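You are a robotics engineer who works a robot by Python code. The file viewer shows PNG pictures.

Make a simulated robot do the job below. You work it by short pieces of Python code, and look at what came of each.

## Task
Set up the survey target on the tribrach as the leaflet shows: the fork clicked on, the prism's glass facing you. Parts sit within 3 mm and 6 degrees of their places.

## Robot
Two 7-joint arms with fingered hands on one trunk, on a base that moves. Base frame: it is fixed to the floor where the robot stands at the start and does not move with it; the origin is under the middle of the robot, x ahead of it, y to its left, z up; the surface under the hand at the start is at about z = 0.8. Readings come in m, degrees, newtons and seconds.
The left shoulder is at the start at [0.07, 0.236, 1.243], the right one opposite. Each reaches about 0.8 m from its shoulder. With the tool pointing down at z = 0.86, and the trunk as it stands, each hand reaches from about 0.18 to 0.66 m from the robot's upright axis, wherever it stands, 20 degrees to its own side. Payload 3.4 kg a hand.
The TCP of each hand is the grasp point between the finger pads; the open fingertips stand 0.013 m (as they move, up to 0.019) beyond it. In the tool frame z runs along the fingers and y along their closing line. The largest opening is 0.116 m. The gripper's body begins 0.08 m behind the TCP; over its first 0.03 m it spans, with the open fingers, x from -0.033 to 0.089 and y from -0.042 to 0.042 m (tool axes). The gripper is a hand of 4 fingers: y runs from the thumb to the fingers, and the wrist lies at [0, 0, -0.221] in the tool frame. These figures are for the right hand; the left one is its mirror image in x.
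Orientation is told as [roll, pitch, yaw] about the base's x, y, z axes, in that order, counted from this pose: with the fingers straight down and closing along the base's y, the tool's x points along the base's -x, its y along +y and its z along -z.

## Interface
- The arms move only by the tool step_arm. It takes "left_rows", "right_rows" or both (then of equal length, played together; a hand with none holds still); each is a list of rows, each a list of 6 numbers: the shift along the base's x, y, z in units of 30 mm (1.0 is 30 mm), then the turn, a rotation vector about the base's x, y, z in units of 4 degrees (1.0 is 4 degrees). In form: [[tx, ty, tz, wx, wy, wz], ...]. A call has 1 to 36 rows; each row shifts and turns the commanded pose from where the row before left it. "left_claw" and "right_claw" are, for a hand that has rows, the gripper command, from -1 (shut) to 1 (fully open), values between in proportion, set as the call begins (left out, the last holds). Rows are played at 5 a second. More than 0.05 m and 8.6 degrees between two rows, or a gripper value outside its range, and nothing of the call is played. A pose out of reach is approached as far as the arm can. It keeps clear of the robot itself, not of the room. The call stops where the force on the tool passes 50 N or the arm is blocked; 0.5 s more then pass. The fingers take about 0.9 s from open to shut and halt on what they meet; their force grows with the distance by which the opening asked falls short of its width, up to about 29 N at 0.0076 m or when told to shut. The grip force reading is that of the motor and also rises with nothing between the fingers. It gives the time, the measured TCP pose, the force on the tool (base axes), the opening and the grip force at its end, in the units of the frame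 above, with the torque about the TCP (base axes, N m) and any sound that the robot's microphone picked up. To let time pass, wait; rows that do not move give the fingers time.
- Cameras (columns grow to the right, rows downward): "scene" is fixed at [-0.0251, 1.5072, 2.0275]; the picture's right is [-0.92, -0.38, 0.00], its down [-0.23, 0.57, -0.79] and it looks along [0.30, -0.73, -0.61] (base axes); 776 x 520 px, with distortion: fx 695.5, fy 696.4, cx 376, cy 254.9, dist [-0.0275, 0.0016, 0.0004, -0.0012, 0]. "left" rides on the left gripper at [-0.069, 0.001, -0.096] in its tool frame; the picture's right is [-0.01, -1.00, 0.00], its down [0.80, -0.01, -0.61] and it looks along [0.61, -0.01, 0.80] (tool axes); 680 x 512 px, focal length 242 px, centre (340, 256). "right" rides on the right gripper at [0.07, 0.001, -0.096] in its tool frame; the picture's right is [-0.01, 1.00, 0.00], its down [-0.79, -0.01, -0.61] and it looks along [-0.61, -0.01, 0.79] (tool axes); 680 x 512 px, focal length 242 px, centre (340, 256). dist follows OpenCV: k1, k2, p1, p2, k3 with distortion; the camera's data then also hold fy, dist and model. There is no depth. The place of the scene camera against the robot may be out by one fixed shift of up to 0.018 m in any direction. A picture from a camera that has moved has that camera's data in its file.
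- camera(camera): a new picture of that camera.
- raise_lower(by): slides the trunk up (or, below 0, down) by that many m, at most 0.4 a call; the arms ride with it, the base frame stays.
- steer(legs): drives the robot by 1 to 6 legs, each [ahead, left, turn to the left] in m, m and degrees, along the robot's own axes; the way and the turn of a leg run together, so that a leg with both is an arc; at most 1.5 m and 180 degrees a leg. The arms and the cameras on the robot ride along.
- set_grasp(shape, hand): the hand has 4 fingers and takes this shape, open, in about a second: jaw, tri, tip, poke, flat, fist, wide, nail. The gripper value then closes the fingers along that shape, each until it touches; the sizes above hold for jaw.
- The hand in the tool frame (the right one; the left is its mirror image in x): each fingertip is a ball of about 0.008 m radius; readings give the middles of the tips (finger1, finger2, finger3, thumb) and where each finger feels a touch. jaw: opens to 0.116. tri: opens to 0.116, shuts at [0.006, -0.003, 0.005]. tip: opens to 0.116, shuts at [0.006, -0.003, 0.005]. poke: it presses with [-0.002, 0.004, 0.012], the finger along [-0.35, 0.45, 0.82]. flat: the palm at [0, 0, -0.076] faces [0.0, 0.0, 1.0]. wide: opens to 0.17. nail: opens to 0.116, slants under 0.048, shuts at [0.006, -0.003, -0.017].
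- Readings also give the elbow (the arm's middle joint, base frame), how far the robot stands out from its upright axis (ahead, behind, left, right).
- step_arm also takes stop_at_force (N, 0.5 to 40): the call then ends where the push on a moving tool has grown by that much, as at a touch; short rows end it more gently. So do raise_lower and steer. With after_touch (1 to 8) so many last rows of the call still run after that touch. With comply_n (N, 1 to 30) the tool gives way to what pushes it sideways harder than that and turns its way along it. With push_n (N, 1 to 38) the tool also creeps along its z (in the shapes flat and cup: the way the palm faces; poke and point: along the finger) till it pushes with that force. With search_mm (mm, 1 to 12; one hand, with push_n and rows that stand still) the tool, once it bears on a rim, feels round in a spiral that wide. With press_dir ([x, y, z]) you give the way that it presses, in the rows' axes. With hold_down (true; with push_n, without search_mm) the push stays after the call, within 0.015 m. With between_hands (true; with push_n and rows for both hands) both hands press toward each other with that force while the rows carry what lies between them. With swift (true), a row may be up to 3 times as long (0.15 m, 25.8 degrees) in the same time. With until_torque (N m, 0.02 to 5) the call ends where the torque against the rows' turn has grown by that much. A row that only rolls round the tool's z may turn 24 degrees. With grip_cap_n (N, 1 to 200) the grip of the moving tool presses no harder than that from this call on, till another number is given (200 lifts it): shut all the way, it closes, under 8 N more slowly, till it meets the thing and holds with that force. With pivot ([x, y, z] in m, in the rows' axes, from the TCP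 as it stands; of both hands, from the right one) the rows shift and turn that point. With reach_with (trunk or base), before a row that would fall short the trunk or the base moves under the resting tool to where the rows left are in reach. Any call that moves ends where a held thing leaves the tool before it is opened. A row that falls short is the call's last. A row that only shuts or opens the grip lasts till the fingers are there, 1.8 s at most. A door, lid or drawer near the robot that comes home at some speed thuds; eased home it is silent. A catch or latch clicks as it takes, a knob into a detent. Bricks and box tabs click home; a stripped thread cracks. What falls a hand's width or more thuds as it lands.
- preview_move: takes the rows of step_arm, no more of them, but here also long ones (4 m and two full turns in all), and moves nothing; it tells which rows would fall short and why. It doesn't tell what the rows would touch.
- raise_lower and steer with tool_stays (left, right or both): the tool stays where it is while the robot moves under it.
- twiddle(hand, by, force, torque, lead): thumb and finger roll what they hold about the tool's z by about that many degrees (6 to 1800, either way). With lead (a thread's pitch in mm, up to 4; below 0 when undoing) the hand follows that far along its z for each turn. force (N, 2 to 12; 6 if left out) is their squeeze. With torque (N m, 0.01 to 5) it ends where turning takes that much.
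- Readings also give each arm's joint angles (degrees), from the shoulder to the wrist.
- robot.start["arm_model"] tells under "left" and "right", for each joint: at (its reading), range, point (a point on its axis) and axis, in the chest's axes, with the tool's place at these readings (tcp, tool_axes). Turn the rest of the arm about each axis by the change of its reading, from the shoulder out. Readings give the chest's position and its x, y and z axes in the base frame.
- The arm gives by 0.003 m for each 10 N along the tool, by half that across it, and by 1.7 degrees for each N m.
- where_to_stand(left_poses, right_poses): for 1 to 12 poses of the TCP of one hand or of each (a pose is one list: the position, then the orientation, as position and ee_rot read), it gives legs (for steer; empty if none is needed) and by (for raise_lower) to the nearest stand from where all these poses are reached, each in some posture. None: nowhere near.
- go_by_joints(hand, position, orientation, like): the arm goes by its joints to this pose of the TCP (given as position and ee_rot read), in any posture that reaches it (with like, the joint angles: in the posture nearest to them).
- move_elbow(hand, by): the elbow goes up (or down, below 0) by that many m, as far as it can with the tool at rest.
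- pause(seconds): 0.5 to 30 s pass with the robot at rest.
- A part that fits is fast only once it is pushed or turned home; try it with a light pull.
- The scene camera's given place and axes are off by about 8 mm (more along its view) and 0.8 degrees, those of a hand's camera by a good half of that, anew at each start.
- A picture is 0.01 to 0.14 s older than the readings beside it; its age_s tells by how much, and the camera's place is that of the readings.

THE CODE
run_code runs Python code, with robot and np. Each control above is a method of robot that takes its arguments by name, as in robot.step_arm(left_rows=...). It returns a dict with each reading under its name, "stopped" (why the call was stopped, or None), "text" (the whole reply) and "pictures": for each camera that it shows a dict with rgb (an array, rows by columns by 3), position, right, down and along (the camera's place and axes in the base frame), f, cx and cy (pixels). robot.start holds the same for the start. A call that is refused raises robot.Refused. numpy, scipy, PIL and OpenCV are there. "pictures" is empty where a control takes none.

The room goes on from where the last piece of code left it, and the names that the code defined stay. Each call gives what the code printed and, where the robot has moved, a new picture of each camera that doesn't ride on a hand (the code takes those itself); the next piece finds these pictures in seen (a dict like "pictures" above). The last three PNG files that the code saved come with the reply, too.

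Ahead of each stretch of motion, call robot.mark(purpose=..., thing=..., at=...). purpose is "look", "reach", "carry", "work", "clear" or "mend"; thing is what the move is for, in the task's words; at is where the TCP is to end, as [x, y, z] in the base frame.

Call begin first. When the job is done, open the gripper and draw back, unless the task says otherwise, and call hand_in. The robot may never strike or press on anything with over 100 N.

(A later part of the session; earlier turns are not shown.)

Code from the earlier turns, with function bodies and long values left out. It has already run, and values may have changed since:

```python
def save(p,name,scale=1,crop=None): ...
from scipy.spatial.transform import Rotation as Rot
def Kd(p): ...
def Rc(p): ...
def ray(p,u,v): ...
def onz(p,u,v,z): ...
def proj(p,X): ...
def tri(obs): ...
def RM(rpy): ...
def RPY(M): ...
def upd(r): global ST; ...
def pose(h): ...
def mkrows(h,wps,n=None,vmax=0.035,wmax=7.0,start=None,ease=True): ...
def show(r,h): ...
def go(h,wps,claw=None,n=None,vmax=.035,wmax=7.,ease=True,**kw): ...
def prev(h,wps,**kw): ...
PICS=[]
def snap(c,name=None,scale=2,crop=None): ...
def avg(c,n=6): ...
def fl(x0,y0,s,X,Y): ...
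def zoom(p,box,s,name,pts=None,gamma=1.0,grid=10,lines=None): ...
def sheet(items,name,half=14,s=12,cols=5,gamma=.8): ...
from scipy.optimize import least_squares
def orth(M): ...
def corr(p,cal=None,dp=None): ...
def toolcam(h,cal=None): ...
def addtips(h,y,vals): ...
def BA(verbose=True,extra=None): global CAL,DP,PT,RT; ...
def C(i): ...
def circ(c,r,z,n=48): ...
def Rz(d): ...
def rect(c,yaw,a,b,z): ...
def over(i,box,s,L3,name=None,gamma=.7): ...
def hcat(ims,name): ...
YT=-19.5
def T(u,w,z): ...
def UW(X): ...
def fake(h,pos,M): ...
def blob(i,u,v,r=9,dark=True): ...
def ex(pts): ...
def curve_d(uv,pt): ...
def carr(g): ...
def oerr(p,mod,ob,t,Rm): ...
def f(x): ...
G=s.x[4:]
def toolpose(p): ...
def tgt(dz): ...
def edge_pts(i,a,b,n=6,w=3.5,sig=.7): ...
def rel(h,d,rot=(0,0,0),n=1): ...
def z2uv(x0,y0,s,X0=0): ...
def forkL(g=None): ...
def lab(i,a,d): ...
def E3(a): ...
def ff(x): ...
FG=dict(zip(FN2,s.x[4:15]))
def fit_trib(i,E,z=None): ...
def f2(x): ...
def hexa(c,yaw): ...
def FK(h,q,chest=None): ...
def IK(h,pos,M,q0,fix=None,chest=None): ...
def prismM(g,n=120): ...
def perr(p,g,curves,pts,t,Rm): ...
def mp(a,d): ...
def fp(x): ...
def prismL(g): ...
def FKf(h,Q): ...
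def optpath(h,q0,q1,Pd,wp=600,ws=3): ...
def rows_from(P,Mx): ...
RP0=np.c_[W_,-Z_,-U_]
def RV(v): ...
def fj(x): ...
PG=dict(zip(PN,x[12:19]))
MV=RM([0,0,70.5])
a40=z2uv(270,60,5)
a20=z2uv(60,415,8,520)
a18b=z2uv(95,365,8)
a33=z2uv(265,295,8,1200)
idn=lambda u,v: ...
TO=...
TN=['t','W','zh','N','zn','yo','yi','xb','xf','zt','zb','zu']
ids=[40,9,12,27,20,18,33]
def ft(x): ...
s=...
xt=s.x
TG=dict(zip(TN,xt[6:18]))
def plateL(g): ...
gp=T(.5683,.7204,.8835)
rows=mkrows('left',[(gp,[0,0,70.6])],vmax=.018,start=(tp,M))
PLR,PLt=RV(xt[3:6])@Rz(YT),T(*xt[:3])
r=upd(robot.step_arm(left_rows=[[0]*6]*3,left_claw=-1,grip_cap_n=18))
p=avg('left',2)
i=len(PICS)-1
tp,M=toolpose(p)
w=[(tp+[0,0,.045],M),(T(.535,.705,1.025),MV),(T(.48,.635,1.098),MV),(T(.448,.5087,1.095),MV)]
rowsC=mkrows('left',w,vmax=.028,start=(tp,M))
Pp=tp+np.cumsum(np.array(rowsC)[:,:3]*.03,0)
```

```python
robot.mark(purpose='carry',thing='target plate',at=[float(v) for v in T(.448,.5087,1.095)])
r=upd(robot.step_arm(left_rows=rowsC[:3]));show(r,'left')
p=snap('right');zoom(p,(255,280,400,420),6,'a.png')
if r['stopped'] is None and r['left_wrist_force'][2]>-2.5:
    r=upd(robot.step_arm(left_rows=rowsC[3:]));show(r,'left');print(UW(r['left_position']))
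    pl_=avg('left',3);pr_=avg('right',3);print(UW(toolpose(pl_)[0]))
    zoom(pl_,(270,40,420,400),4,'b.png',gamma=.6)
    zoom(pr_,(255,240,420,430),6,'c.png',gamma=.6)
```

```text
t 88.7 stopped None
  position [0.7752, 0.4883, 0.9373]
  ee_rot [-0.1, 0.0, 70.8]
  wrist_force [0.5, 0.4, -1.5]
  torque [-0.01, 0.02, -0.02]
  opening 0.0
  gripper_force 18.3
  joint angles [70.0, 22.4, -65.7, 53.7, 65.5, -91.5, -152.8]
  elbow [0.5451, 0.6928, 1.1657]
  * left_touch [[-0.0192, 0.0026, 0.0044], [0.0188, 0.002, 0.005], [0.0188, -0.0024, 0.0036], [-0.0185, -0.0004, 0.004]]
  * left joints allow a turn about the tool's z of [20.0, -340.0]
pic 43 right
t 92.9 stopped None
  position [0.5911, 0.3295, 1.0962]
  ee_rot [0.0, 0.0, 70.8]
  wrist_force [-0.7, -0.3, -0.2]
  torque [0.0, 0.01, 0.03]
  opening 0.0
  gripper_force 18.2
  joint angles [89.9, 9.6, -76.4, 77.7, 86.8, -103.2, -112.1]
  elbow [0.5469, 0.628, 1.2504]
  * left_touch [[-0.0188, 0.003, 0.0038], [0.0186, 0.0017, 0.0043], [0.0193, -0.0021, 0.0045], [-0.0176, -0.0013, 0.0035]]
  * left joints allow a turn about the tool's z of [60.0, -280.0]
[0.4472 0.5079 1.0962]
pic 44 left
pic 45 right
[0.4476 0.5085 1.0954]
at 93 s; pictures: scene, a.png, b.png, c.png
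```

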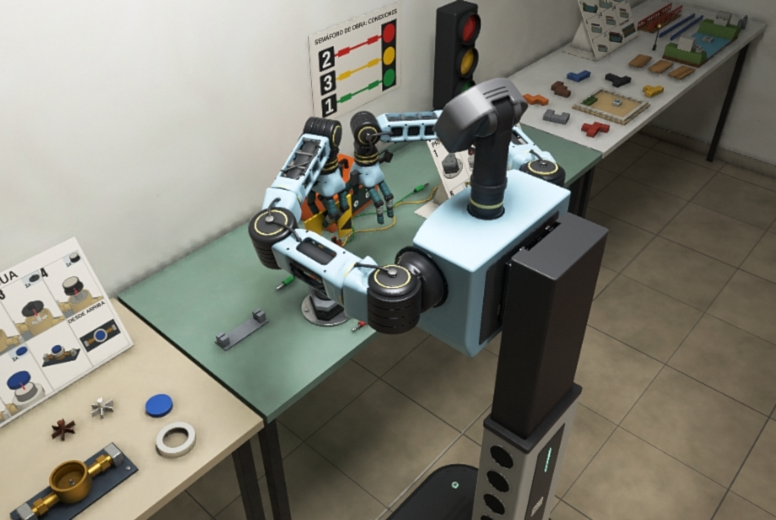

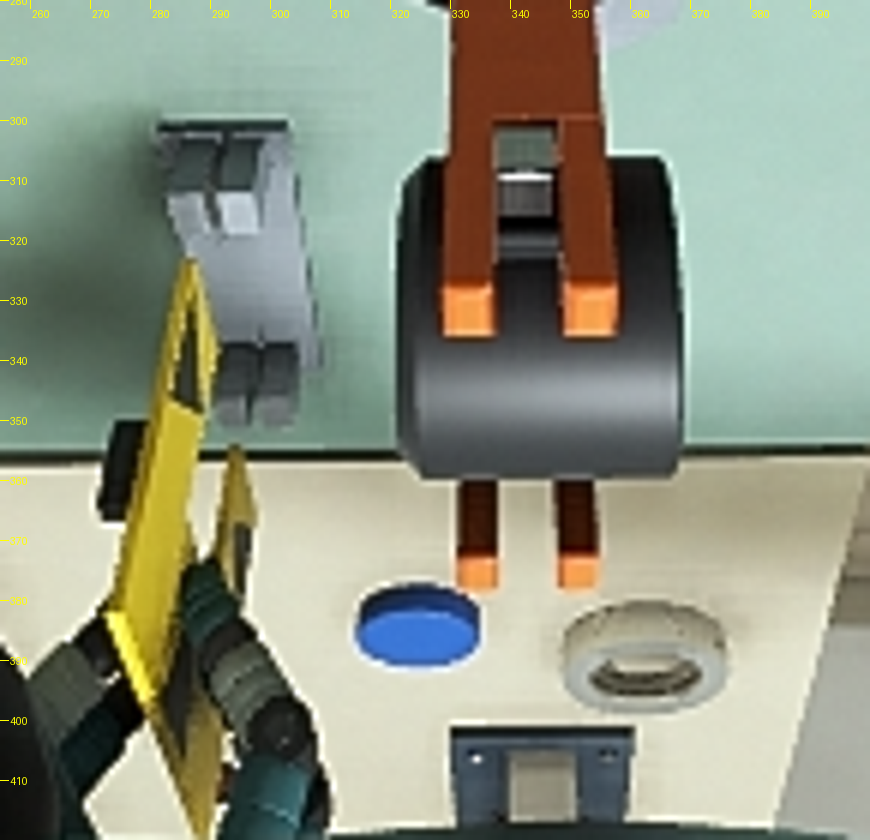

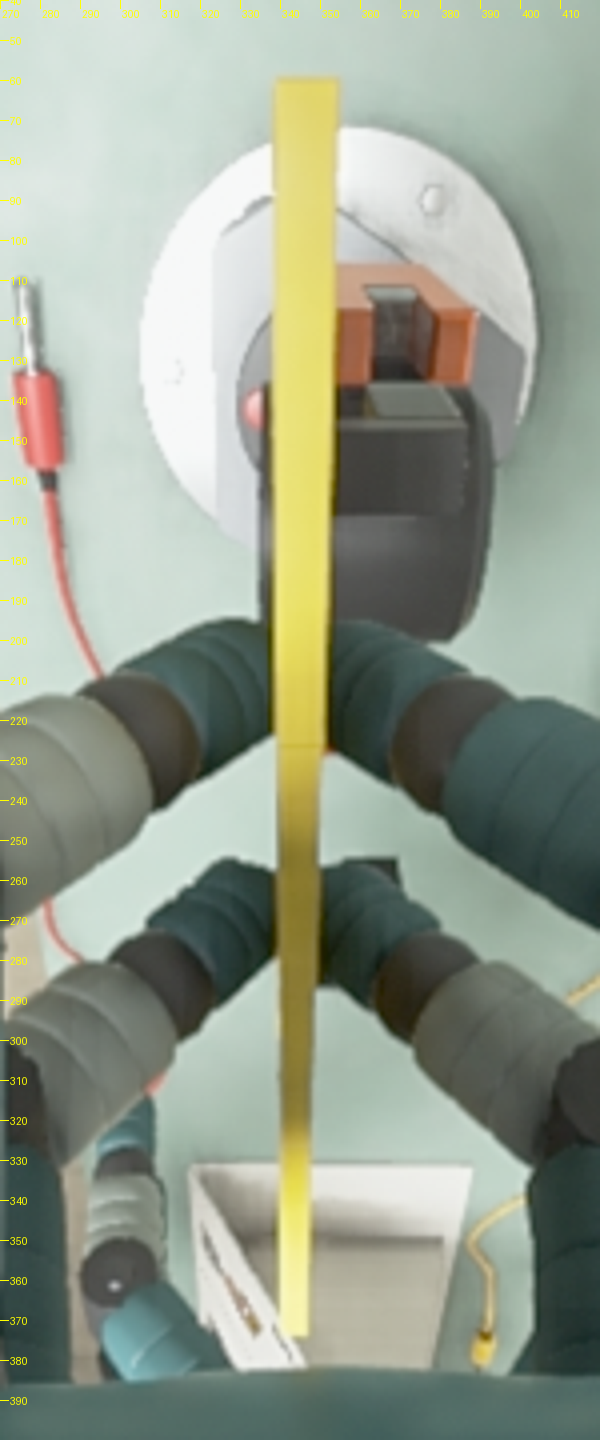

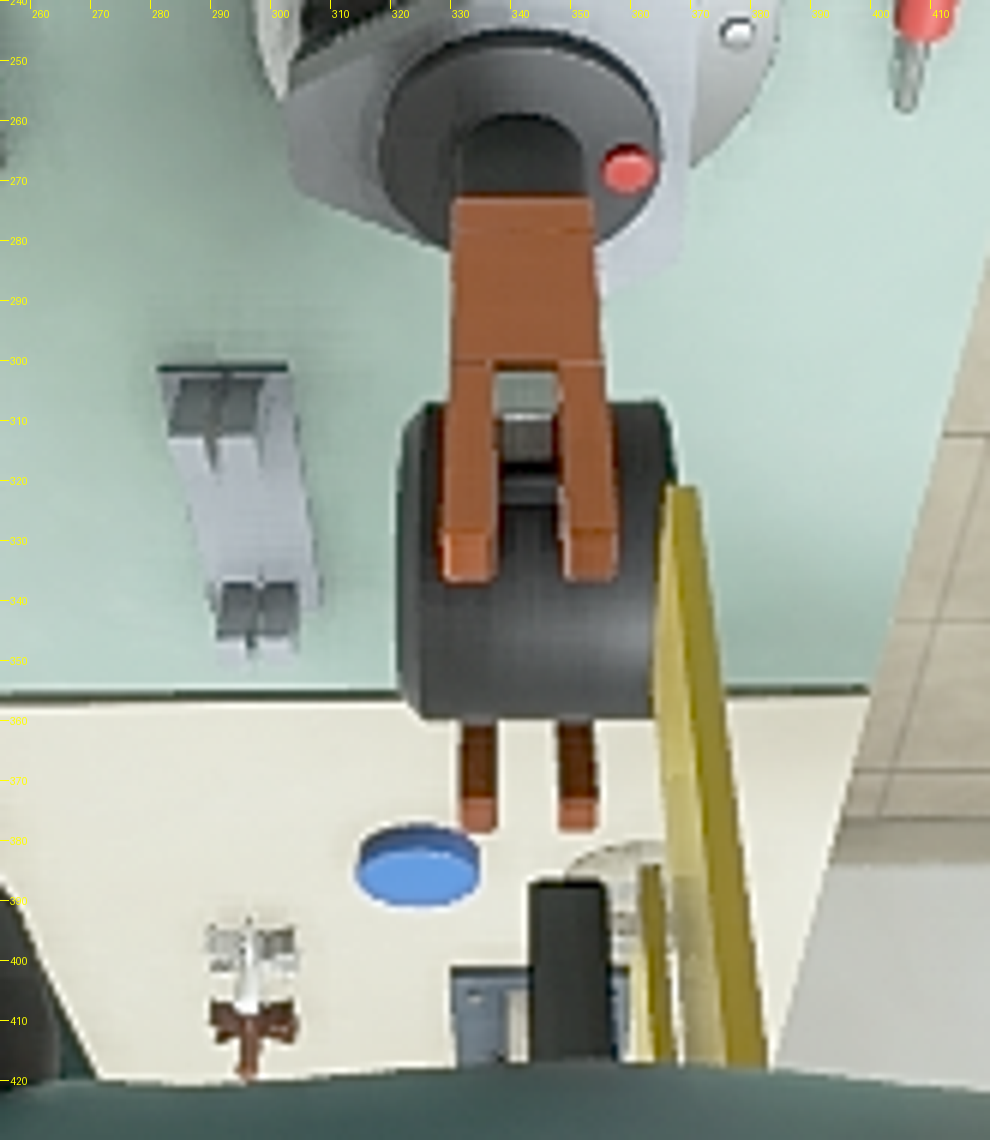

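```python
a44=z2uv(270,40,4);a45=z2uv(255,240,6)
def relfit(il,ir,TL,FL,x0):
    def f(x):
        tf,Rf=T(*x[:3]),RV(x[3:6])@Rz(YT);tq,Rq=T(*x[6:9]),RV(x[9:12])@Rz(YT);e=[]
        cp={il:C(il),ir:corr(PICS[ir],None,x[12:18])}
        for i,sx,uv in FL: e+=list(proj(cp[i],Rf@np.array(eval(sx,dict(FG)))+tf)[0]-uv)
        for i,sx,uv in TL: e+=list(proj(cp[i],Rq@np.array(eval(sx,dict(TG)))+tq)[0]-uv)
        return np.r_[np.array(e)/.5,x[12:18]/np.r_[[.0015]*3,[.005]*3],x[3:6]/.25,(x[2]-.904)/.001]
    s=least_squares(f,np.r_[.467,.5087,.904,0,0,0,x0,np.zeros(6)],x_scale=[.001]*3+[1]*3+[.001]*3+[1]*3+[.001]*6,loss='soft_l1')
    x=s.x;print('fork',x[:6]);print('plate',x[6:12],x[12:]);print(np.round(s.fun/2,1))
    tf,Rf=T(*x[:3]),RV(x[3:6])@Rz(YT);tq,Rq=T(*x[6:9]),RV(x[9:12])@Rz(YT)
    for sg in (-1,1): print('tongue',np.round(1000*Rf.T@(Rq@np.array([(TG['xb']+TG['xf'])/2,sg*.04,TG['zb']])+tq-tf),1),'leg back edge',np.round(1000*Rf.T@(Rq@np.array([TG['t'],sg*.04,TG['zh']])+tq-tf),1))
    return tf,Rf,tq,Rq,x
TL=lab(44,a44,{'-t,W,0':(275,77),'t,W,0':(340,77),'-t,-W,0':(279,1336),'t,-W,0':(309,1336),'xb,yo,zt':(467,428),'xb,yi,zt':(460,513),'xb,yo,zb':(447,386),'xf,yo,zb':(366,386),'xb,-yi,zb':(397,859)})+lab(45,a45,{'t,-W,zh':(667,487),'-t,-W,zh':(695,487),'xb,-yo,zb':(529,882),'xf,-yo,zb':(605,882),'t,N,zh':(641,865),'-t,N,zh':(660,865)})
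FL=lab(44,a44,{'D,Wo,z1':(427,265),'S,Wo,z3':(413,287),'-S,Wo,z3':(364,287),'D,Wo,zc':(476,308),'S,Wo,zc':(432,308),'D,Wi,zc':(470,384)})+lab(45,a45,{'D,-Wo,z1':(453,197),'-D,-Wo,z1':(593,197),'D,-Wo,z3':(449,362),'-D,-Wo,z3':(605,362),'S,-Wo,z3':(494,362),'-S,-Wo,z3':(558,362),'D,-Wo,zc':(441,530),'-D,-Wo,zc':(619,530),'D,Wo,zc':(461,832),'-D,Wo,zc':(598,832)})
tf,Rf,tq,Rq,xr=relfit(44,45,TL,FL,[.448,.5087,1.123,0,0,0])
tp,M=toolpose(PICS[44]);tinT=M.T@(tq-tp);RinT=M.T@Rq;print(tinT)
```

```text
fork [ 0.4672  0.5093  0.904  -0.0594 -0.0725 -0.0021]
plate [ 0.4473  0.5085  1.1232 -0.5567  0.1563  0.9639] [-0.0015  0.0002  0.0007 -0.0006  0.0009  0.0004]
[-0.3 -0.5  0.3 -0.2 -0.8 -0.4  0.3  0.9  0.7  0.8 -0.4 -0.   0.3 -0.2
 -0.3 -0.4 -0.   0.3 -0.2  0.1 -0.   0.3  0.2  0.1  0.4  0.3 -0.4 -0.
 -0.  -0.2  0.1 -0.5 -1.9 -0.2  0.8 -0.3  0.1 -0.1  0.  -0.2  0.2  1.7
 -0.2  0.3 -2.5  0.3  1.   0.4  0.  -0.9 -0.6 -0.   0.8 -0.1 -0.1 -0.
 -0.1 -0.2 -0.4  0.3  0.9  0.2 -0.5  0.1  0.2 -0.1  0.1  0.  -0.1 -0.1
 -0.   0. ]
tongue [ -3.5 -41.4 149.2] leg back edge [-17.1 -41.9 115.1]
tongue [ -4.9  38.6 148.5] leg back edge [-18.5  38.1 114.4]
[ 0.      0.0004 -0.0278]
at 93 s; pictures: none, as the robot has not moved
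```

```python
tg=np.array([(TG['xb']+TG['xf'])/2,0,TG['zb']])
cur=Rq@tg+tq; goal=tf+T(-.0015,0,.108)
dr=np.degrees(Rot.from_matrix(Rz(YT)@Rq.T).as_rotvec())
d2=goal-cur-np.cross(np.radians(dr),cur-tp);print(UW(d2),UW(dr))
rows=rel('left',[d2[0],d2[1],-.008],dr,2)+rel('left',[0,0,d2[2]+.008],n=7)
robot.mark(purpose='carry',thing='target plate',at=[float(v) for v in tp+d2+T(.0015,0,-.0275)])
r=upd(robot.step_arm(left_rows=rows,stop_at_force=3));show(r,'left');print(UW(r['left_position']))
pl_=avg('left',3);pr_=avg('right',3);print(UW(toolpose(pl_)[0]))
zoom(pl_,(300,50,430,200),8,'a.png',gamma=.6)
zoom(pr_,(310,260,395,420),8,'b.png',gamma=.6)
```

```text
[ 0.0028  0.0011 -0.0409] [ 0.5567 -0.1563 -0.9639]
t 95.2 stopped None
  position [0.5936, 0.3291, 1.0549]
  ee_rot [0.0, -0.4, 69.9]
  wrist_force [0.5, 0.1, -2.3]
  torque [0.0, -0.02, -0.03]
  opening 0.0
  gripper_force 17.8
  joint angles [86.1, 10.0, -78.8, 78.6, 83.6, -99.7, -113.1]
  elbow [0.5463, 0.6277, 1.2292]
  * left_touch [[-0.0188, 0.0027, 0.004], [0.0191, 0.0021, 0.0041], [0.0193, -0.0028, 0.0044], [-0.0185, -0.0007, 0.0044]]
  * left joints allow a turn about the tool's z of [50.0, -290.0]
[0.4497 0.5084 1.0549]
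pic 46 left
pic 47 right
[0.45   0.5091 1.0551]
at 95 s; pictures: scene, a.png, b.png
```

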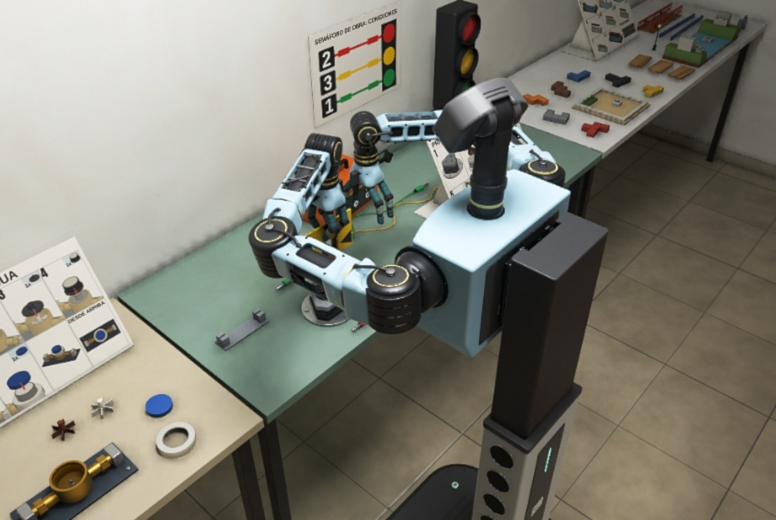

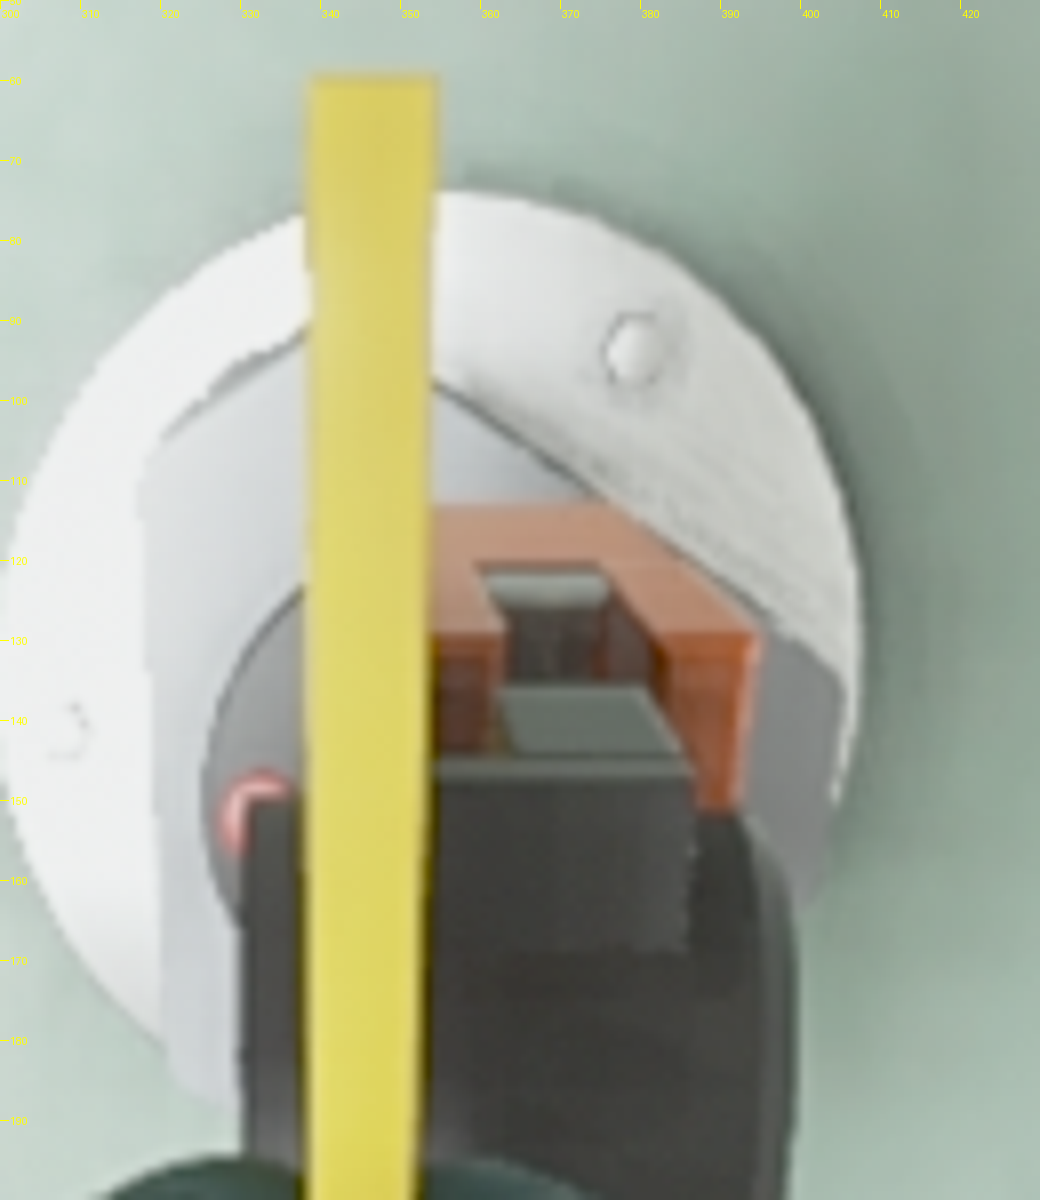

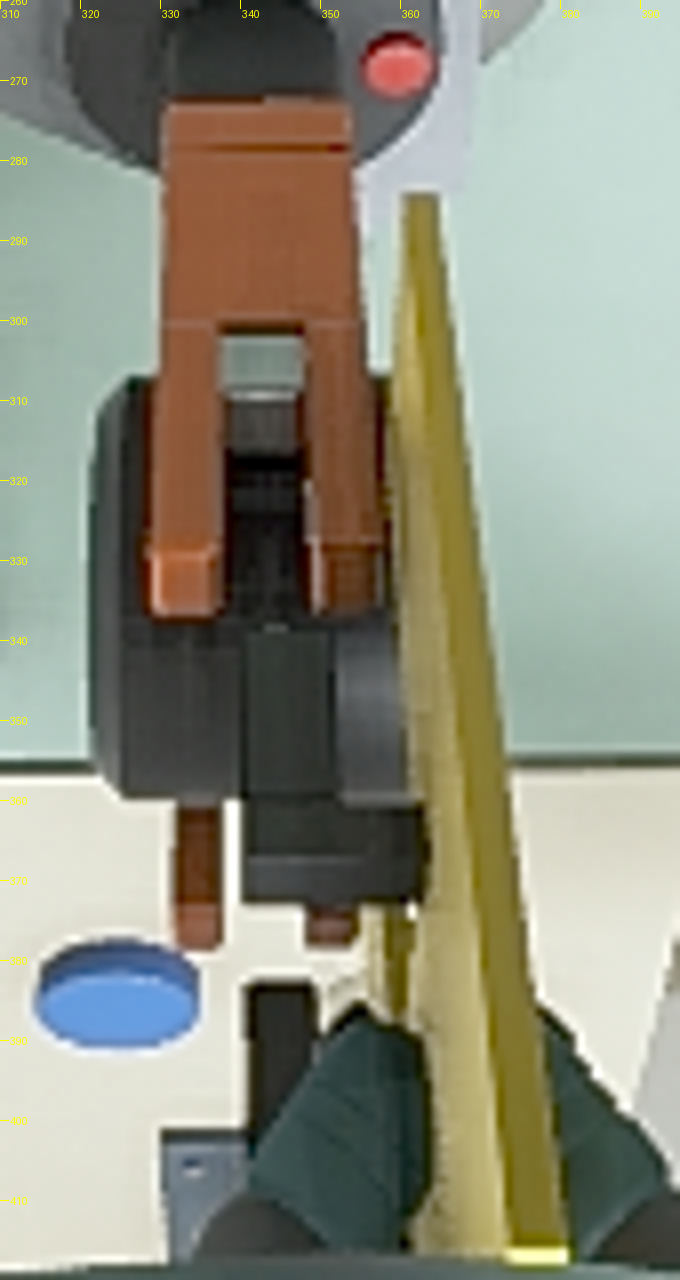

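```python
a46=z2uv(300,50,8);a47=z2uv(310,260,8)
TL=lab(46,a46,{'-t,W,0':(309,75),'t,W,0':(440,75),'xb,yo,zt':(694,772),'xb,yi,zt':(684,948),'xb,yo,zb':(643,686),'xf,yo,zb':(493,686)})+lab(46,a44,{'-t,-W,0':(279,1336),'t,-W,0':(309,1336)})+lab(47,a47,{'t,-W,zh':(404,193),'-t,-W,zh':(437,193),'xb,-yo,zb':(241,627),'xf,-yo,zb':(334,627),'xb,-yo,zt':(243,856),'xb,-yi,zt':(245,903),'xb,yi,zb':(244,983),'xf,yi,zb':(316,983),'t,-W,0':(507,1248),'-t,-W,0':(570,1248)})
FL=lab(46,a46,{'D,Wo,z1':(607,504),'S,Wo,z3':(600,563),'-S,Wo,z3':(476,563),'D,Wo,zc':(759,632),'S,Wo,zc':(660,632),'-S,Wo,zc':(505,632),'D,Wi,zc':(745,812)})+lab(47,a47,{'D,-Wo,z1':(163,100),'-D,-Wo,z1':(351,100),'D,-Wo,z3':(159,323),'-D,-Wo,z3':(365,323),'S,-Wo,z3':(219,323),'-S,-Wo,z3':(305,323),'D,-Wo,zc':(149,545),'-D,-Wo,zc':(381,543),'D,Wo,zc':(174,949),'-D,Wo,zc':(358,947)})
tf,Rf,tq,Rq,xr=relfit(46,47,TL,FL,[.45,.509,1.083,0,0,0])
```

```text
fork [ 0.4669  0.5099  0.9045  0.0088  0.1457 -0.0237]
plate [ 0.4497  0.5087  1.0837  0.628   0.1902 -0.0089] [-0.0013  0.0008  0.0007 -0.0002  0.0012  0.0004]
[ 1.9 -0.5  0.1  0.  -0.3  0.1  0.3  0.1 -0.3  0.2  0.2  0.3 -0.6 -0.9
  0.5 -0.  -0.3 -0.2 -0.1  0.1  0.  -0.1 -0.1  0.   0.  -0.1  0.   0.3
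  0.   0.3 -0.1 -0.3 -0.1 -0.2 -1.5 -0.1  1.4 -0.2  0.5  1.9 -0.4 -0.1
 -1.1  0.2  0.8  0.3  0.1 -0.1 -0.  -0.2 -0.4  0.1  0.6  0.1  0.2 -0.5
 -0.7 -0.5  0.1  0.7 -0.1  0.7  0.4  0.1  0.1  0.  -0.3 -0.1  0.2 -0.2
 -0.4  0.3  0.2 -0.   0.1  0.   0.   0.3 -0.   0.2]
tongue [ -2.1 -40.3 108.4] leg back edge [-15.5 -40.   74.2]
tongue [ -2.1  39.7 109.3] leg back edge [-15.5  40.   75.1]
at 95 s; pictures: none, as the robot has not moved
```

```python
dr=T(-.45,0,0)
d2=T(.002,.0003,-.003)-np.cross(np.radians(dr),[0,0,-.043])
rows=rel('left',d2,dr,2)+rel('left',[0,0,-.029],n=8)
r=upd(robot.step_arm(left_rows=rows,stop_at_force=4));show(r,'left');print(UW(r['left_position']))
pl_=avg('left',3);pr_=avg('right',3);print(UW(toolpose(pl_)[0]))
zoom(pl_,(300,50,430,200),8,'a.png',gamma=.6)
zoom(pr_,(310,245,395,420),7,'b.png',gamma=.6)
```

```text
t 98.0 stopped stopped in row 10 (left hand): the force on the tool changed by as much as was asked; the commanded pose now lies on the row's line, as far along as the tool got
  position [0.5966, 0.3292, 1.0258]
  ee_rot [-0.1, 0.0, 69.9]
  wrist_force [0.1, -0.3, -1.3]
  torque [0.04, 0.02, 0.01]
  opening 0.0
  gripper_force 18.1
  joint angles [84.0, 10.6, -81.2, 78.4, 82.5, -96.2, -113.8]
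  elbow [0.545, 0.6289, 1.2193]
  * left_touch [[-0.0189, 0.0037, 0.0043], [0.0189, 0.0017, 0.0041], [0.0188, -0.0033, 0.0039], [-0.0182, -0.0009, 0.0042]]
  * left joints allow a turn about the tool's z of [50.0, -290.0]
  * stopped in row 10 (left hand) the force on the tool changed by as much as was asked; the commanded pose now lies on the row's line, as far along as the tool got
[0.4525 0.5095 1.0258]
pic 48 left
pic 49 right
[0.4531 0.51   1.0262]
at 98 s; pictures: scene, a.png, b.png
```

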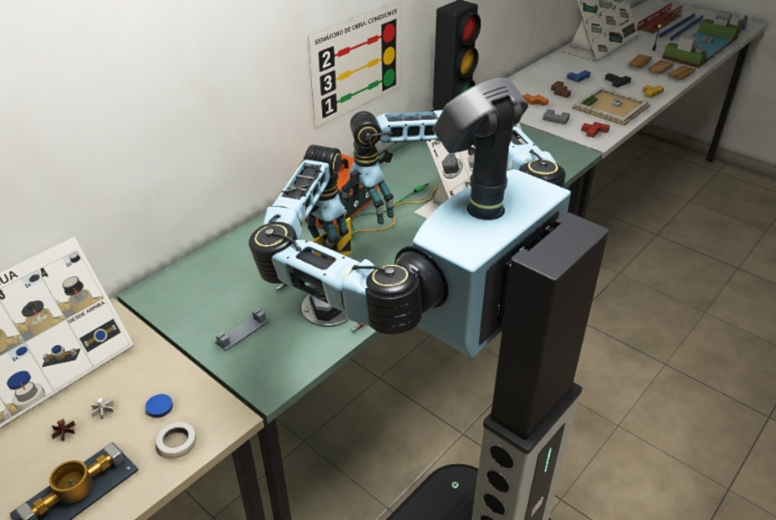

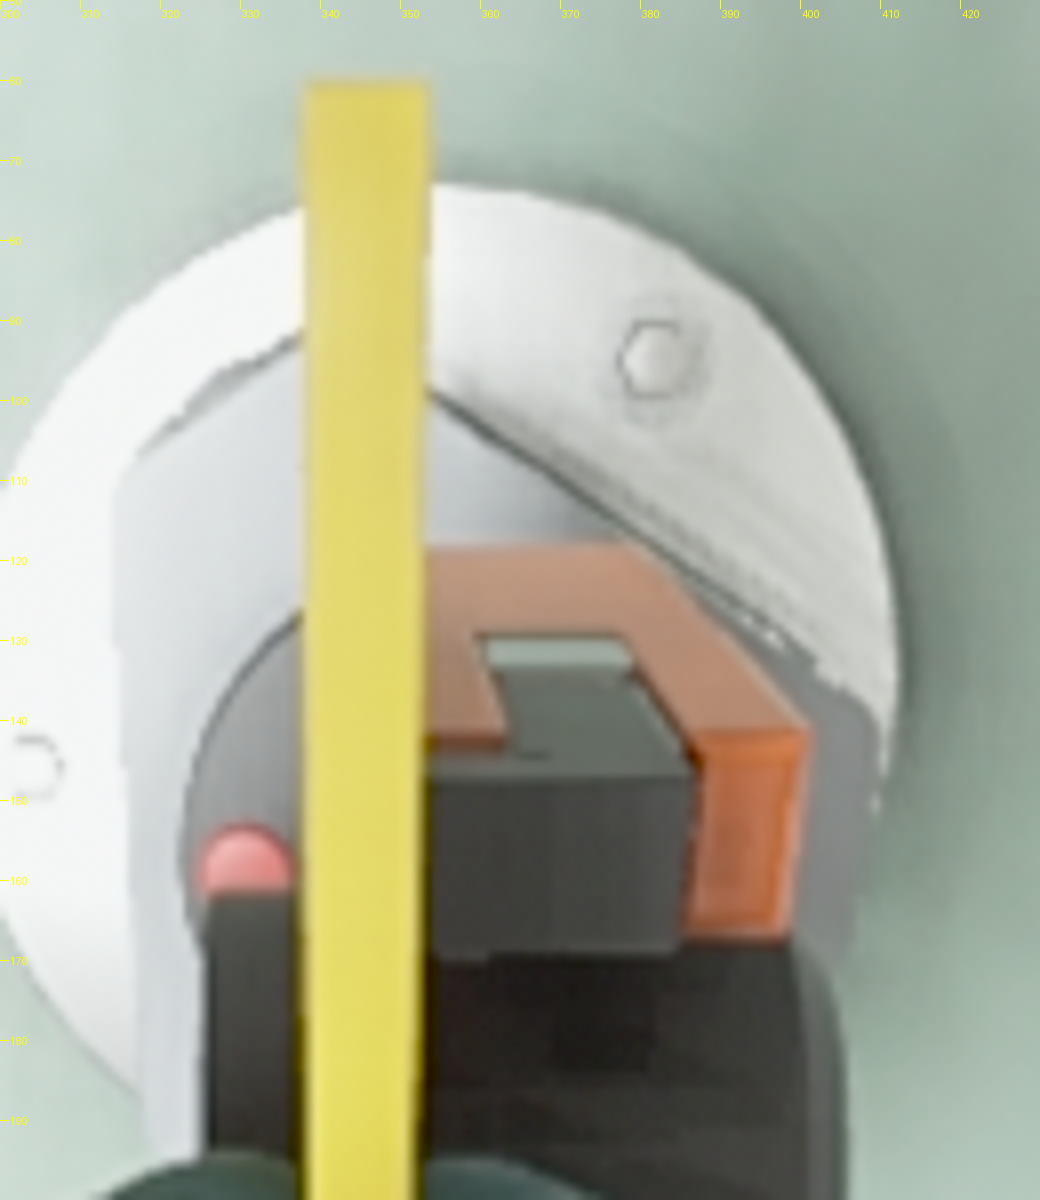

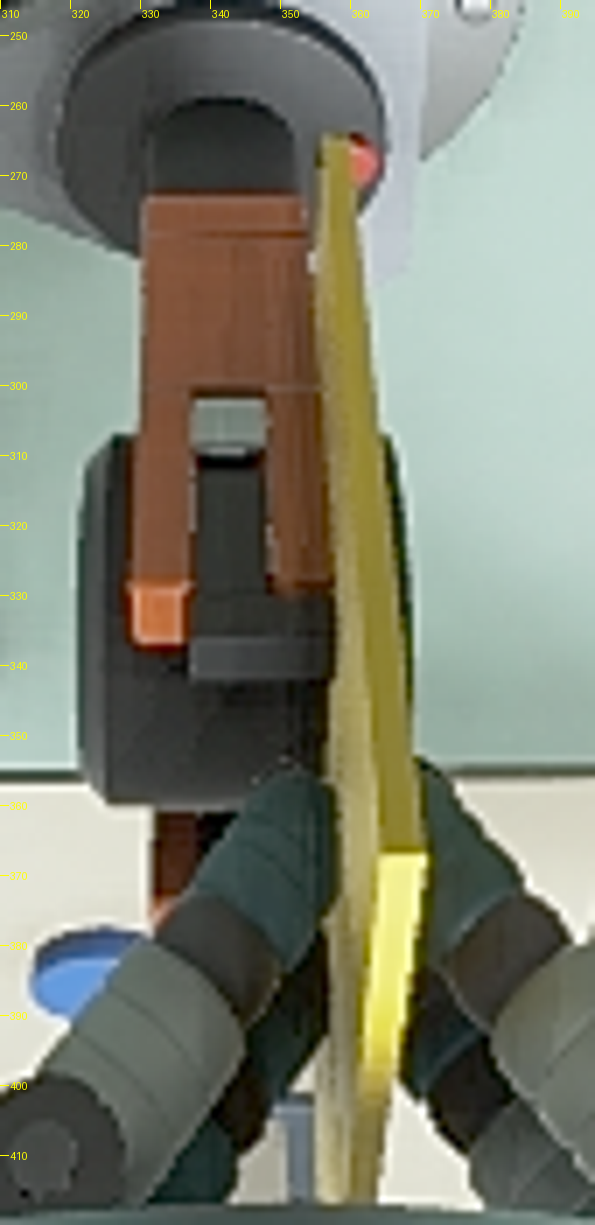

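```python
p0,M0=pose('left')
eL=T(.385,.68,1.115);eR=T(.39,.28,1.07)
rl=[[0]*6]*2+mkrows('left',[(p0+[0,0,.055],M0),(T(.44,.57,1.108),MV),(eL,MV)],n=12)
rr=[[0]*6]*5+mkrows('right',[(eR,MV)],n=9)
t=robot.preview_move(left_rows=rl,right_rows=rr)['text'];print(t)
if 'every row' in t:
    robot.mark(purpose='clear',thing='target plate',at=[float(v) for v in eL])
    r=upd(robot.step_arm(left_rows=rl,right_rows=rr,left_claw=1,right_claw=1));show(r,'left');show(r,'right')
    pl_=avg('left',4);pr_=avg('right',4);ps_=avg('scene',4)
    save(pl_,'a.png',2);save(pr_,'b.png',2)
    zoom(ps_,(270,185,390,335),7,'c.png')
```

```text
every row is in reach
left fingertips at the last pose, as now bent (base frame): [[0.588, 0.533, 1.111], [0.576, 0.497, 1.111], [0.589, 0.493, 1.111], [0.601, 0.528, 1.111]]
right fingertips at the last pose, as now bent (base frame): [[0.398, 0.137, 1.064], [0.411, 0.173, 1.064], [0.524, 0.133, 1.064], [0.511, 0.098, 1.064]]
t 103.3 stopped None
  position [0.5896, 0.5138, 1.1156]
  ee_rot [0.0, 0.0, 70.5]
  wrist_force [-0.2, -0.1, -0.5]
  torque [0.0, 0.0, 0.03]
  opening 0.1158
  gripper_force 0.1
  joint angles [94.4, 47.7, -77.5, 112.3, 98.7, -103.3, -114.3]
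  elbow [0.5341, 0.8082, 1.2632]
  * left joints allow a turn about the tool's z of [50.0, -290.0]
  * right joints allow a turn about the tool's z of [110.0, -220.0]
t 103.3 stopped None
  position [0.4604, 0.1348, 1.0683]
  ee_rot [0.0, 0.0, 70.5]
  wrist_force [0.4, -0.3, -0.3]
  torque [0.01, -0.01, 0.0]
  opening 0.1151
  gripper_force 0.0
  joint angles [91.4, 61.6, -82.5, 115.2, -85.7, 97.5, 54.0]
  elbow [0.1956, -0.0107, 1.2487]
  * left joints allow a turn about the tool's z of [50.0, -290.0]
  * right joints allow a turn about the tool's z of [110.0, -220.0]
pic 50 left
pic 51 right
pic 52 scene
at 103 s; pictures: scene, a.png, b.png, c.png
```

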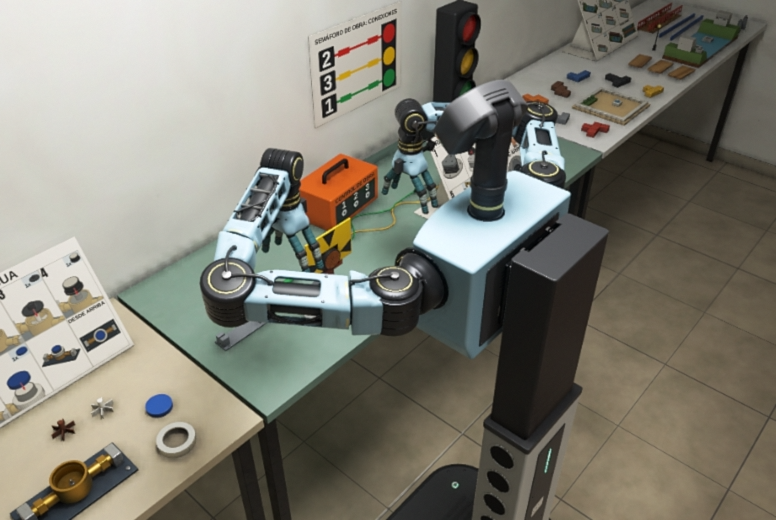

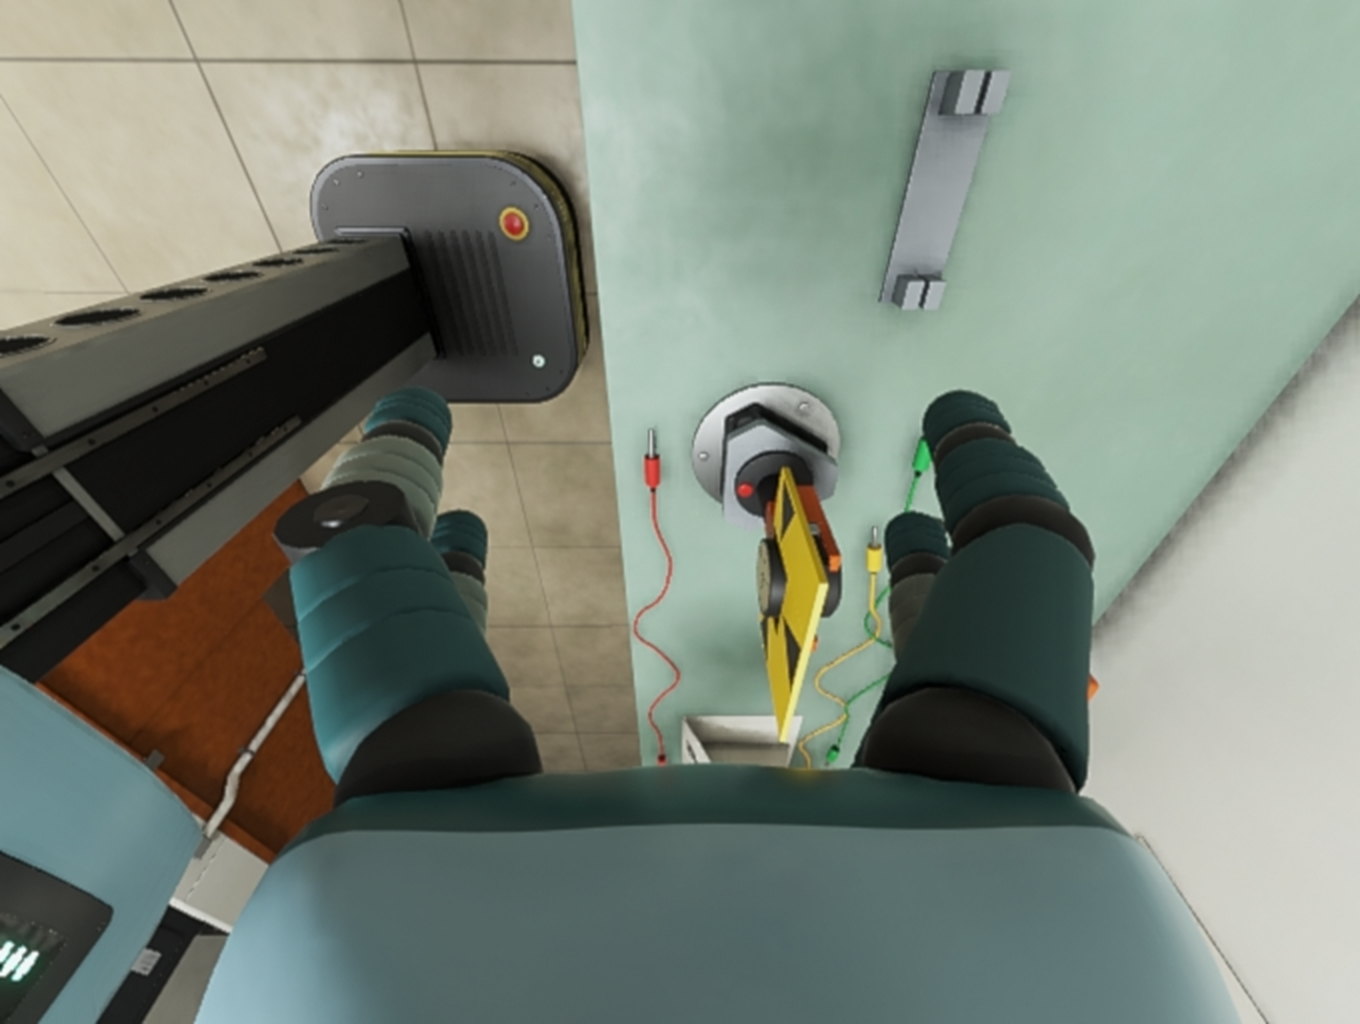

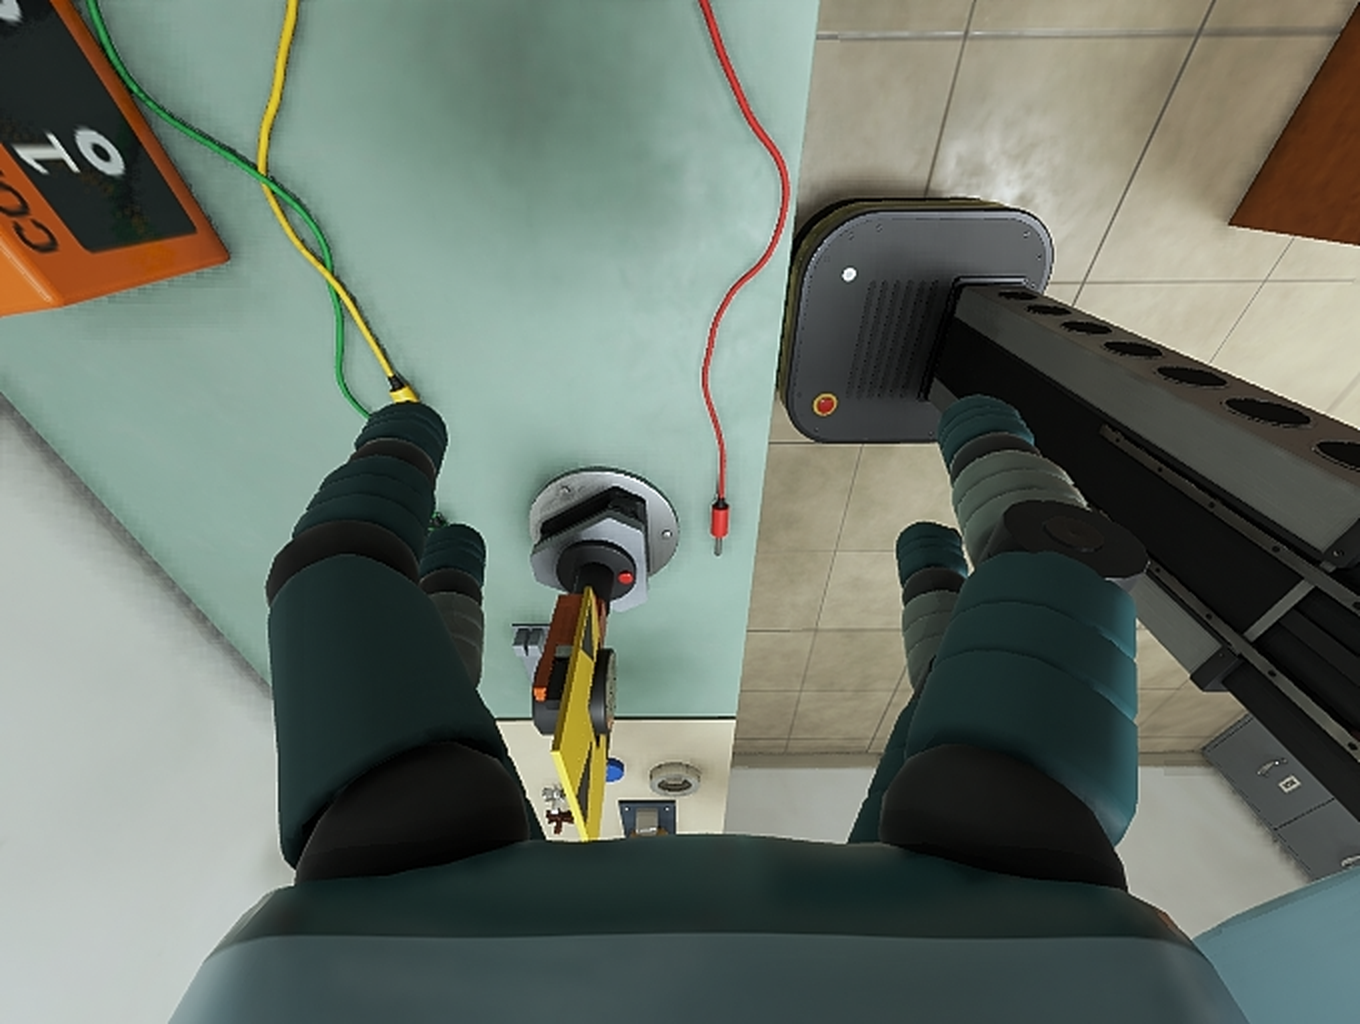

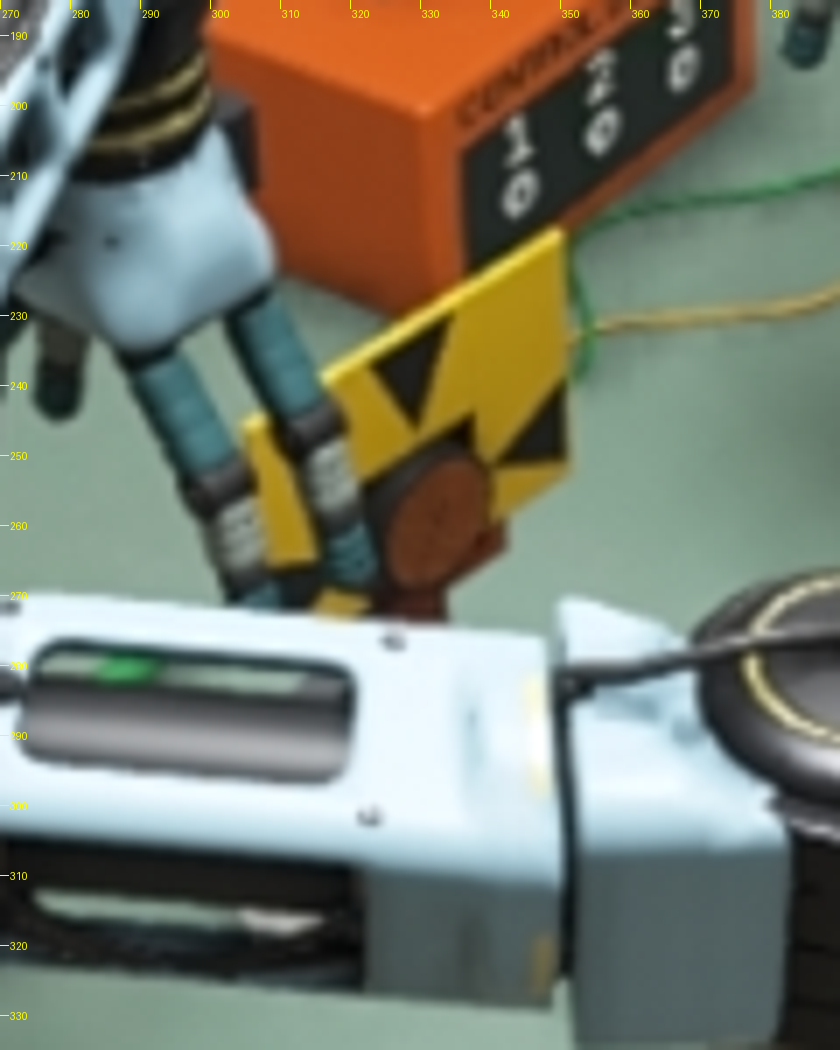

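```python
f0=T(.4668,.5091,.904);RT_=Rz(YT)
LL=[l@RT_.T+f0 for l in forkL()]+[l@RP0.T+f0+[0,0,.0714] for l in prismL(PG)[:3]]+[l@RT_.T+f0+T(-.0157,0,.1505) for l in plateL(TG)[:4]]+[circ(f0,G[0],.8572+G[1]),hexa(np.r_[f0[:2],.8572],YT)]
hcat([over(50,(340,185,435,380),6,LL),over(51,(255,228,350,423),6,LL)],'a.png')
a=onz(C(50),412.5,292.5,1.0545);b=onz(C(50),391.3,370,1.0545);print(UW(a-f0),UW(b-f0),np.linalg.norm(a-b))
```

```text
[-0.0138  0.075   0.1505] [-0.0143 -0.0729  0.1505] 0.1478371707765078
at 103 s; pictures: a.png
```

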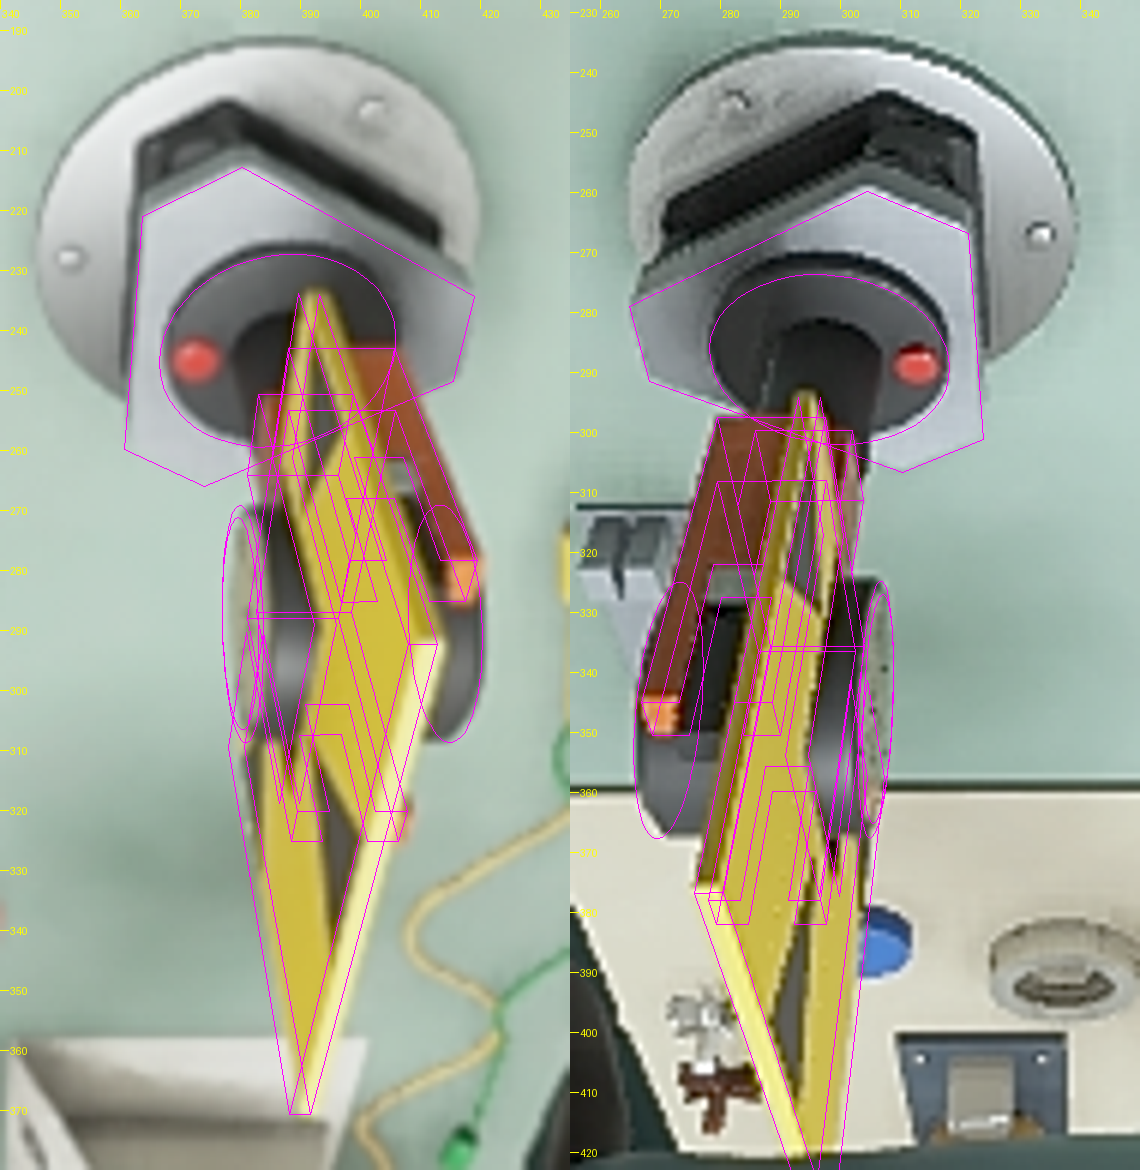

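Request:
hand_in()

```text
Handed in.
```

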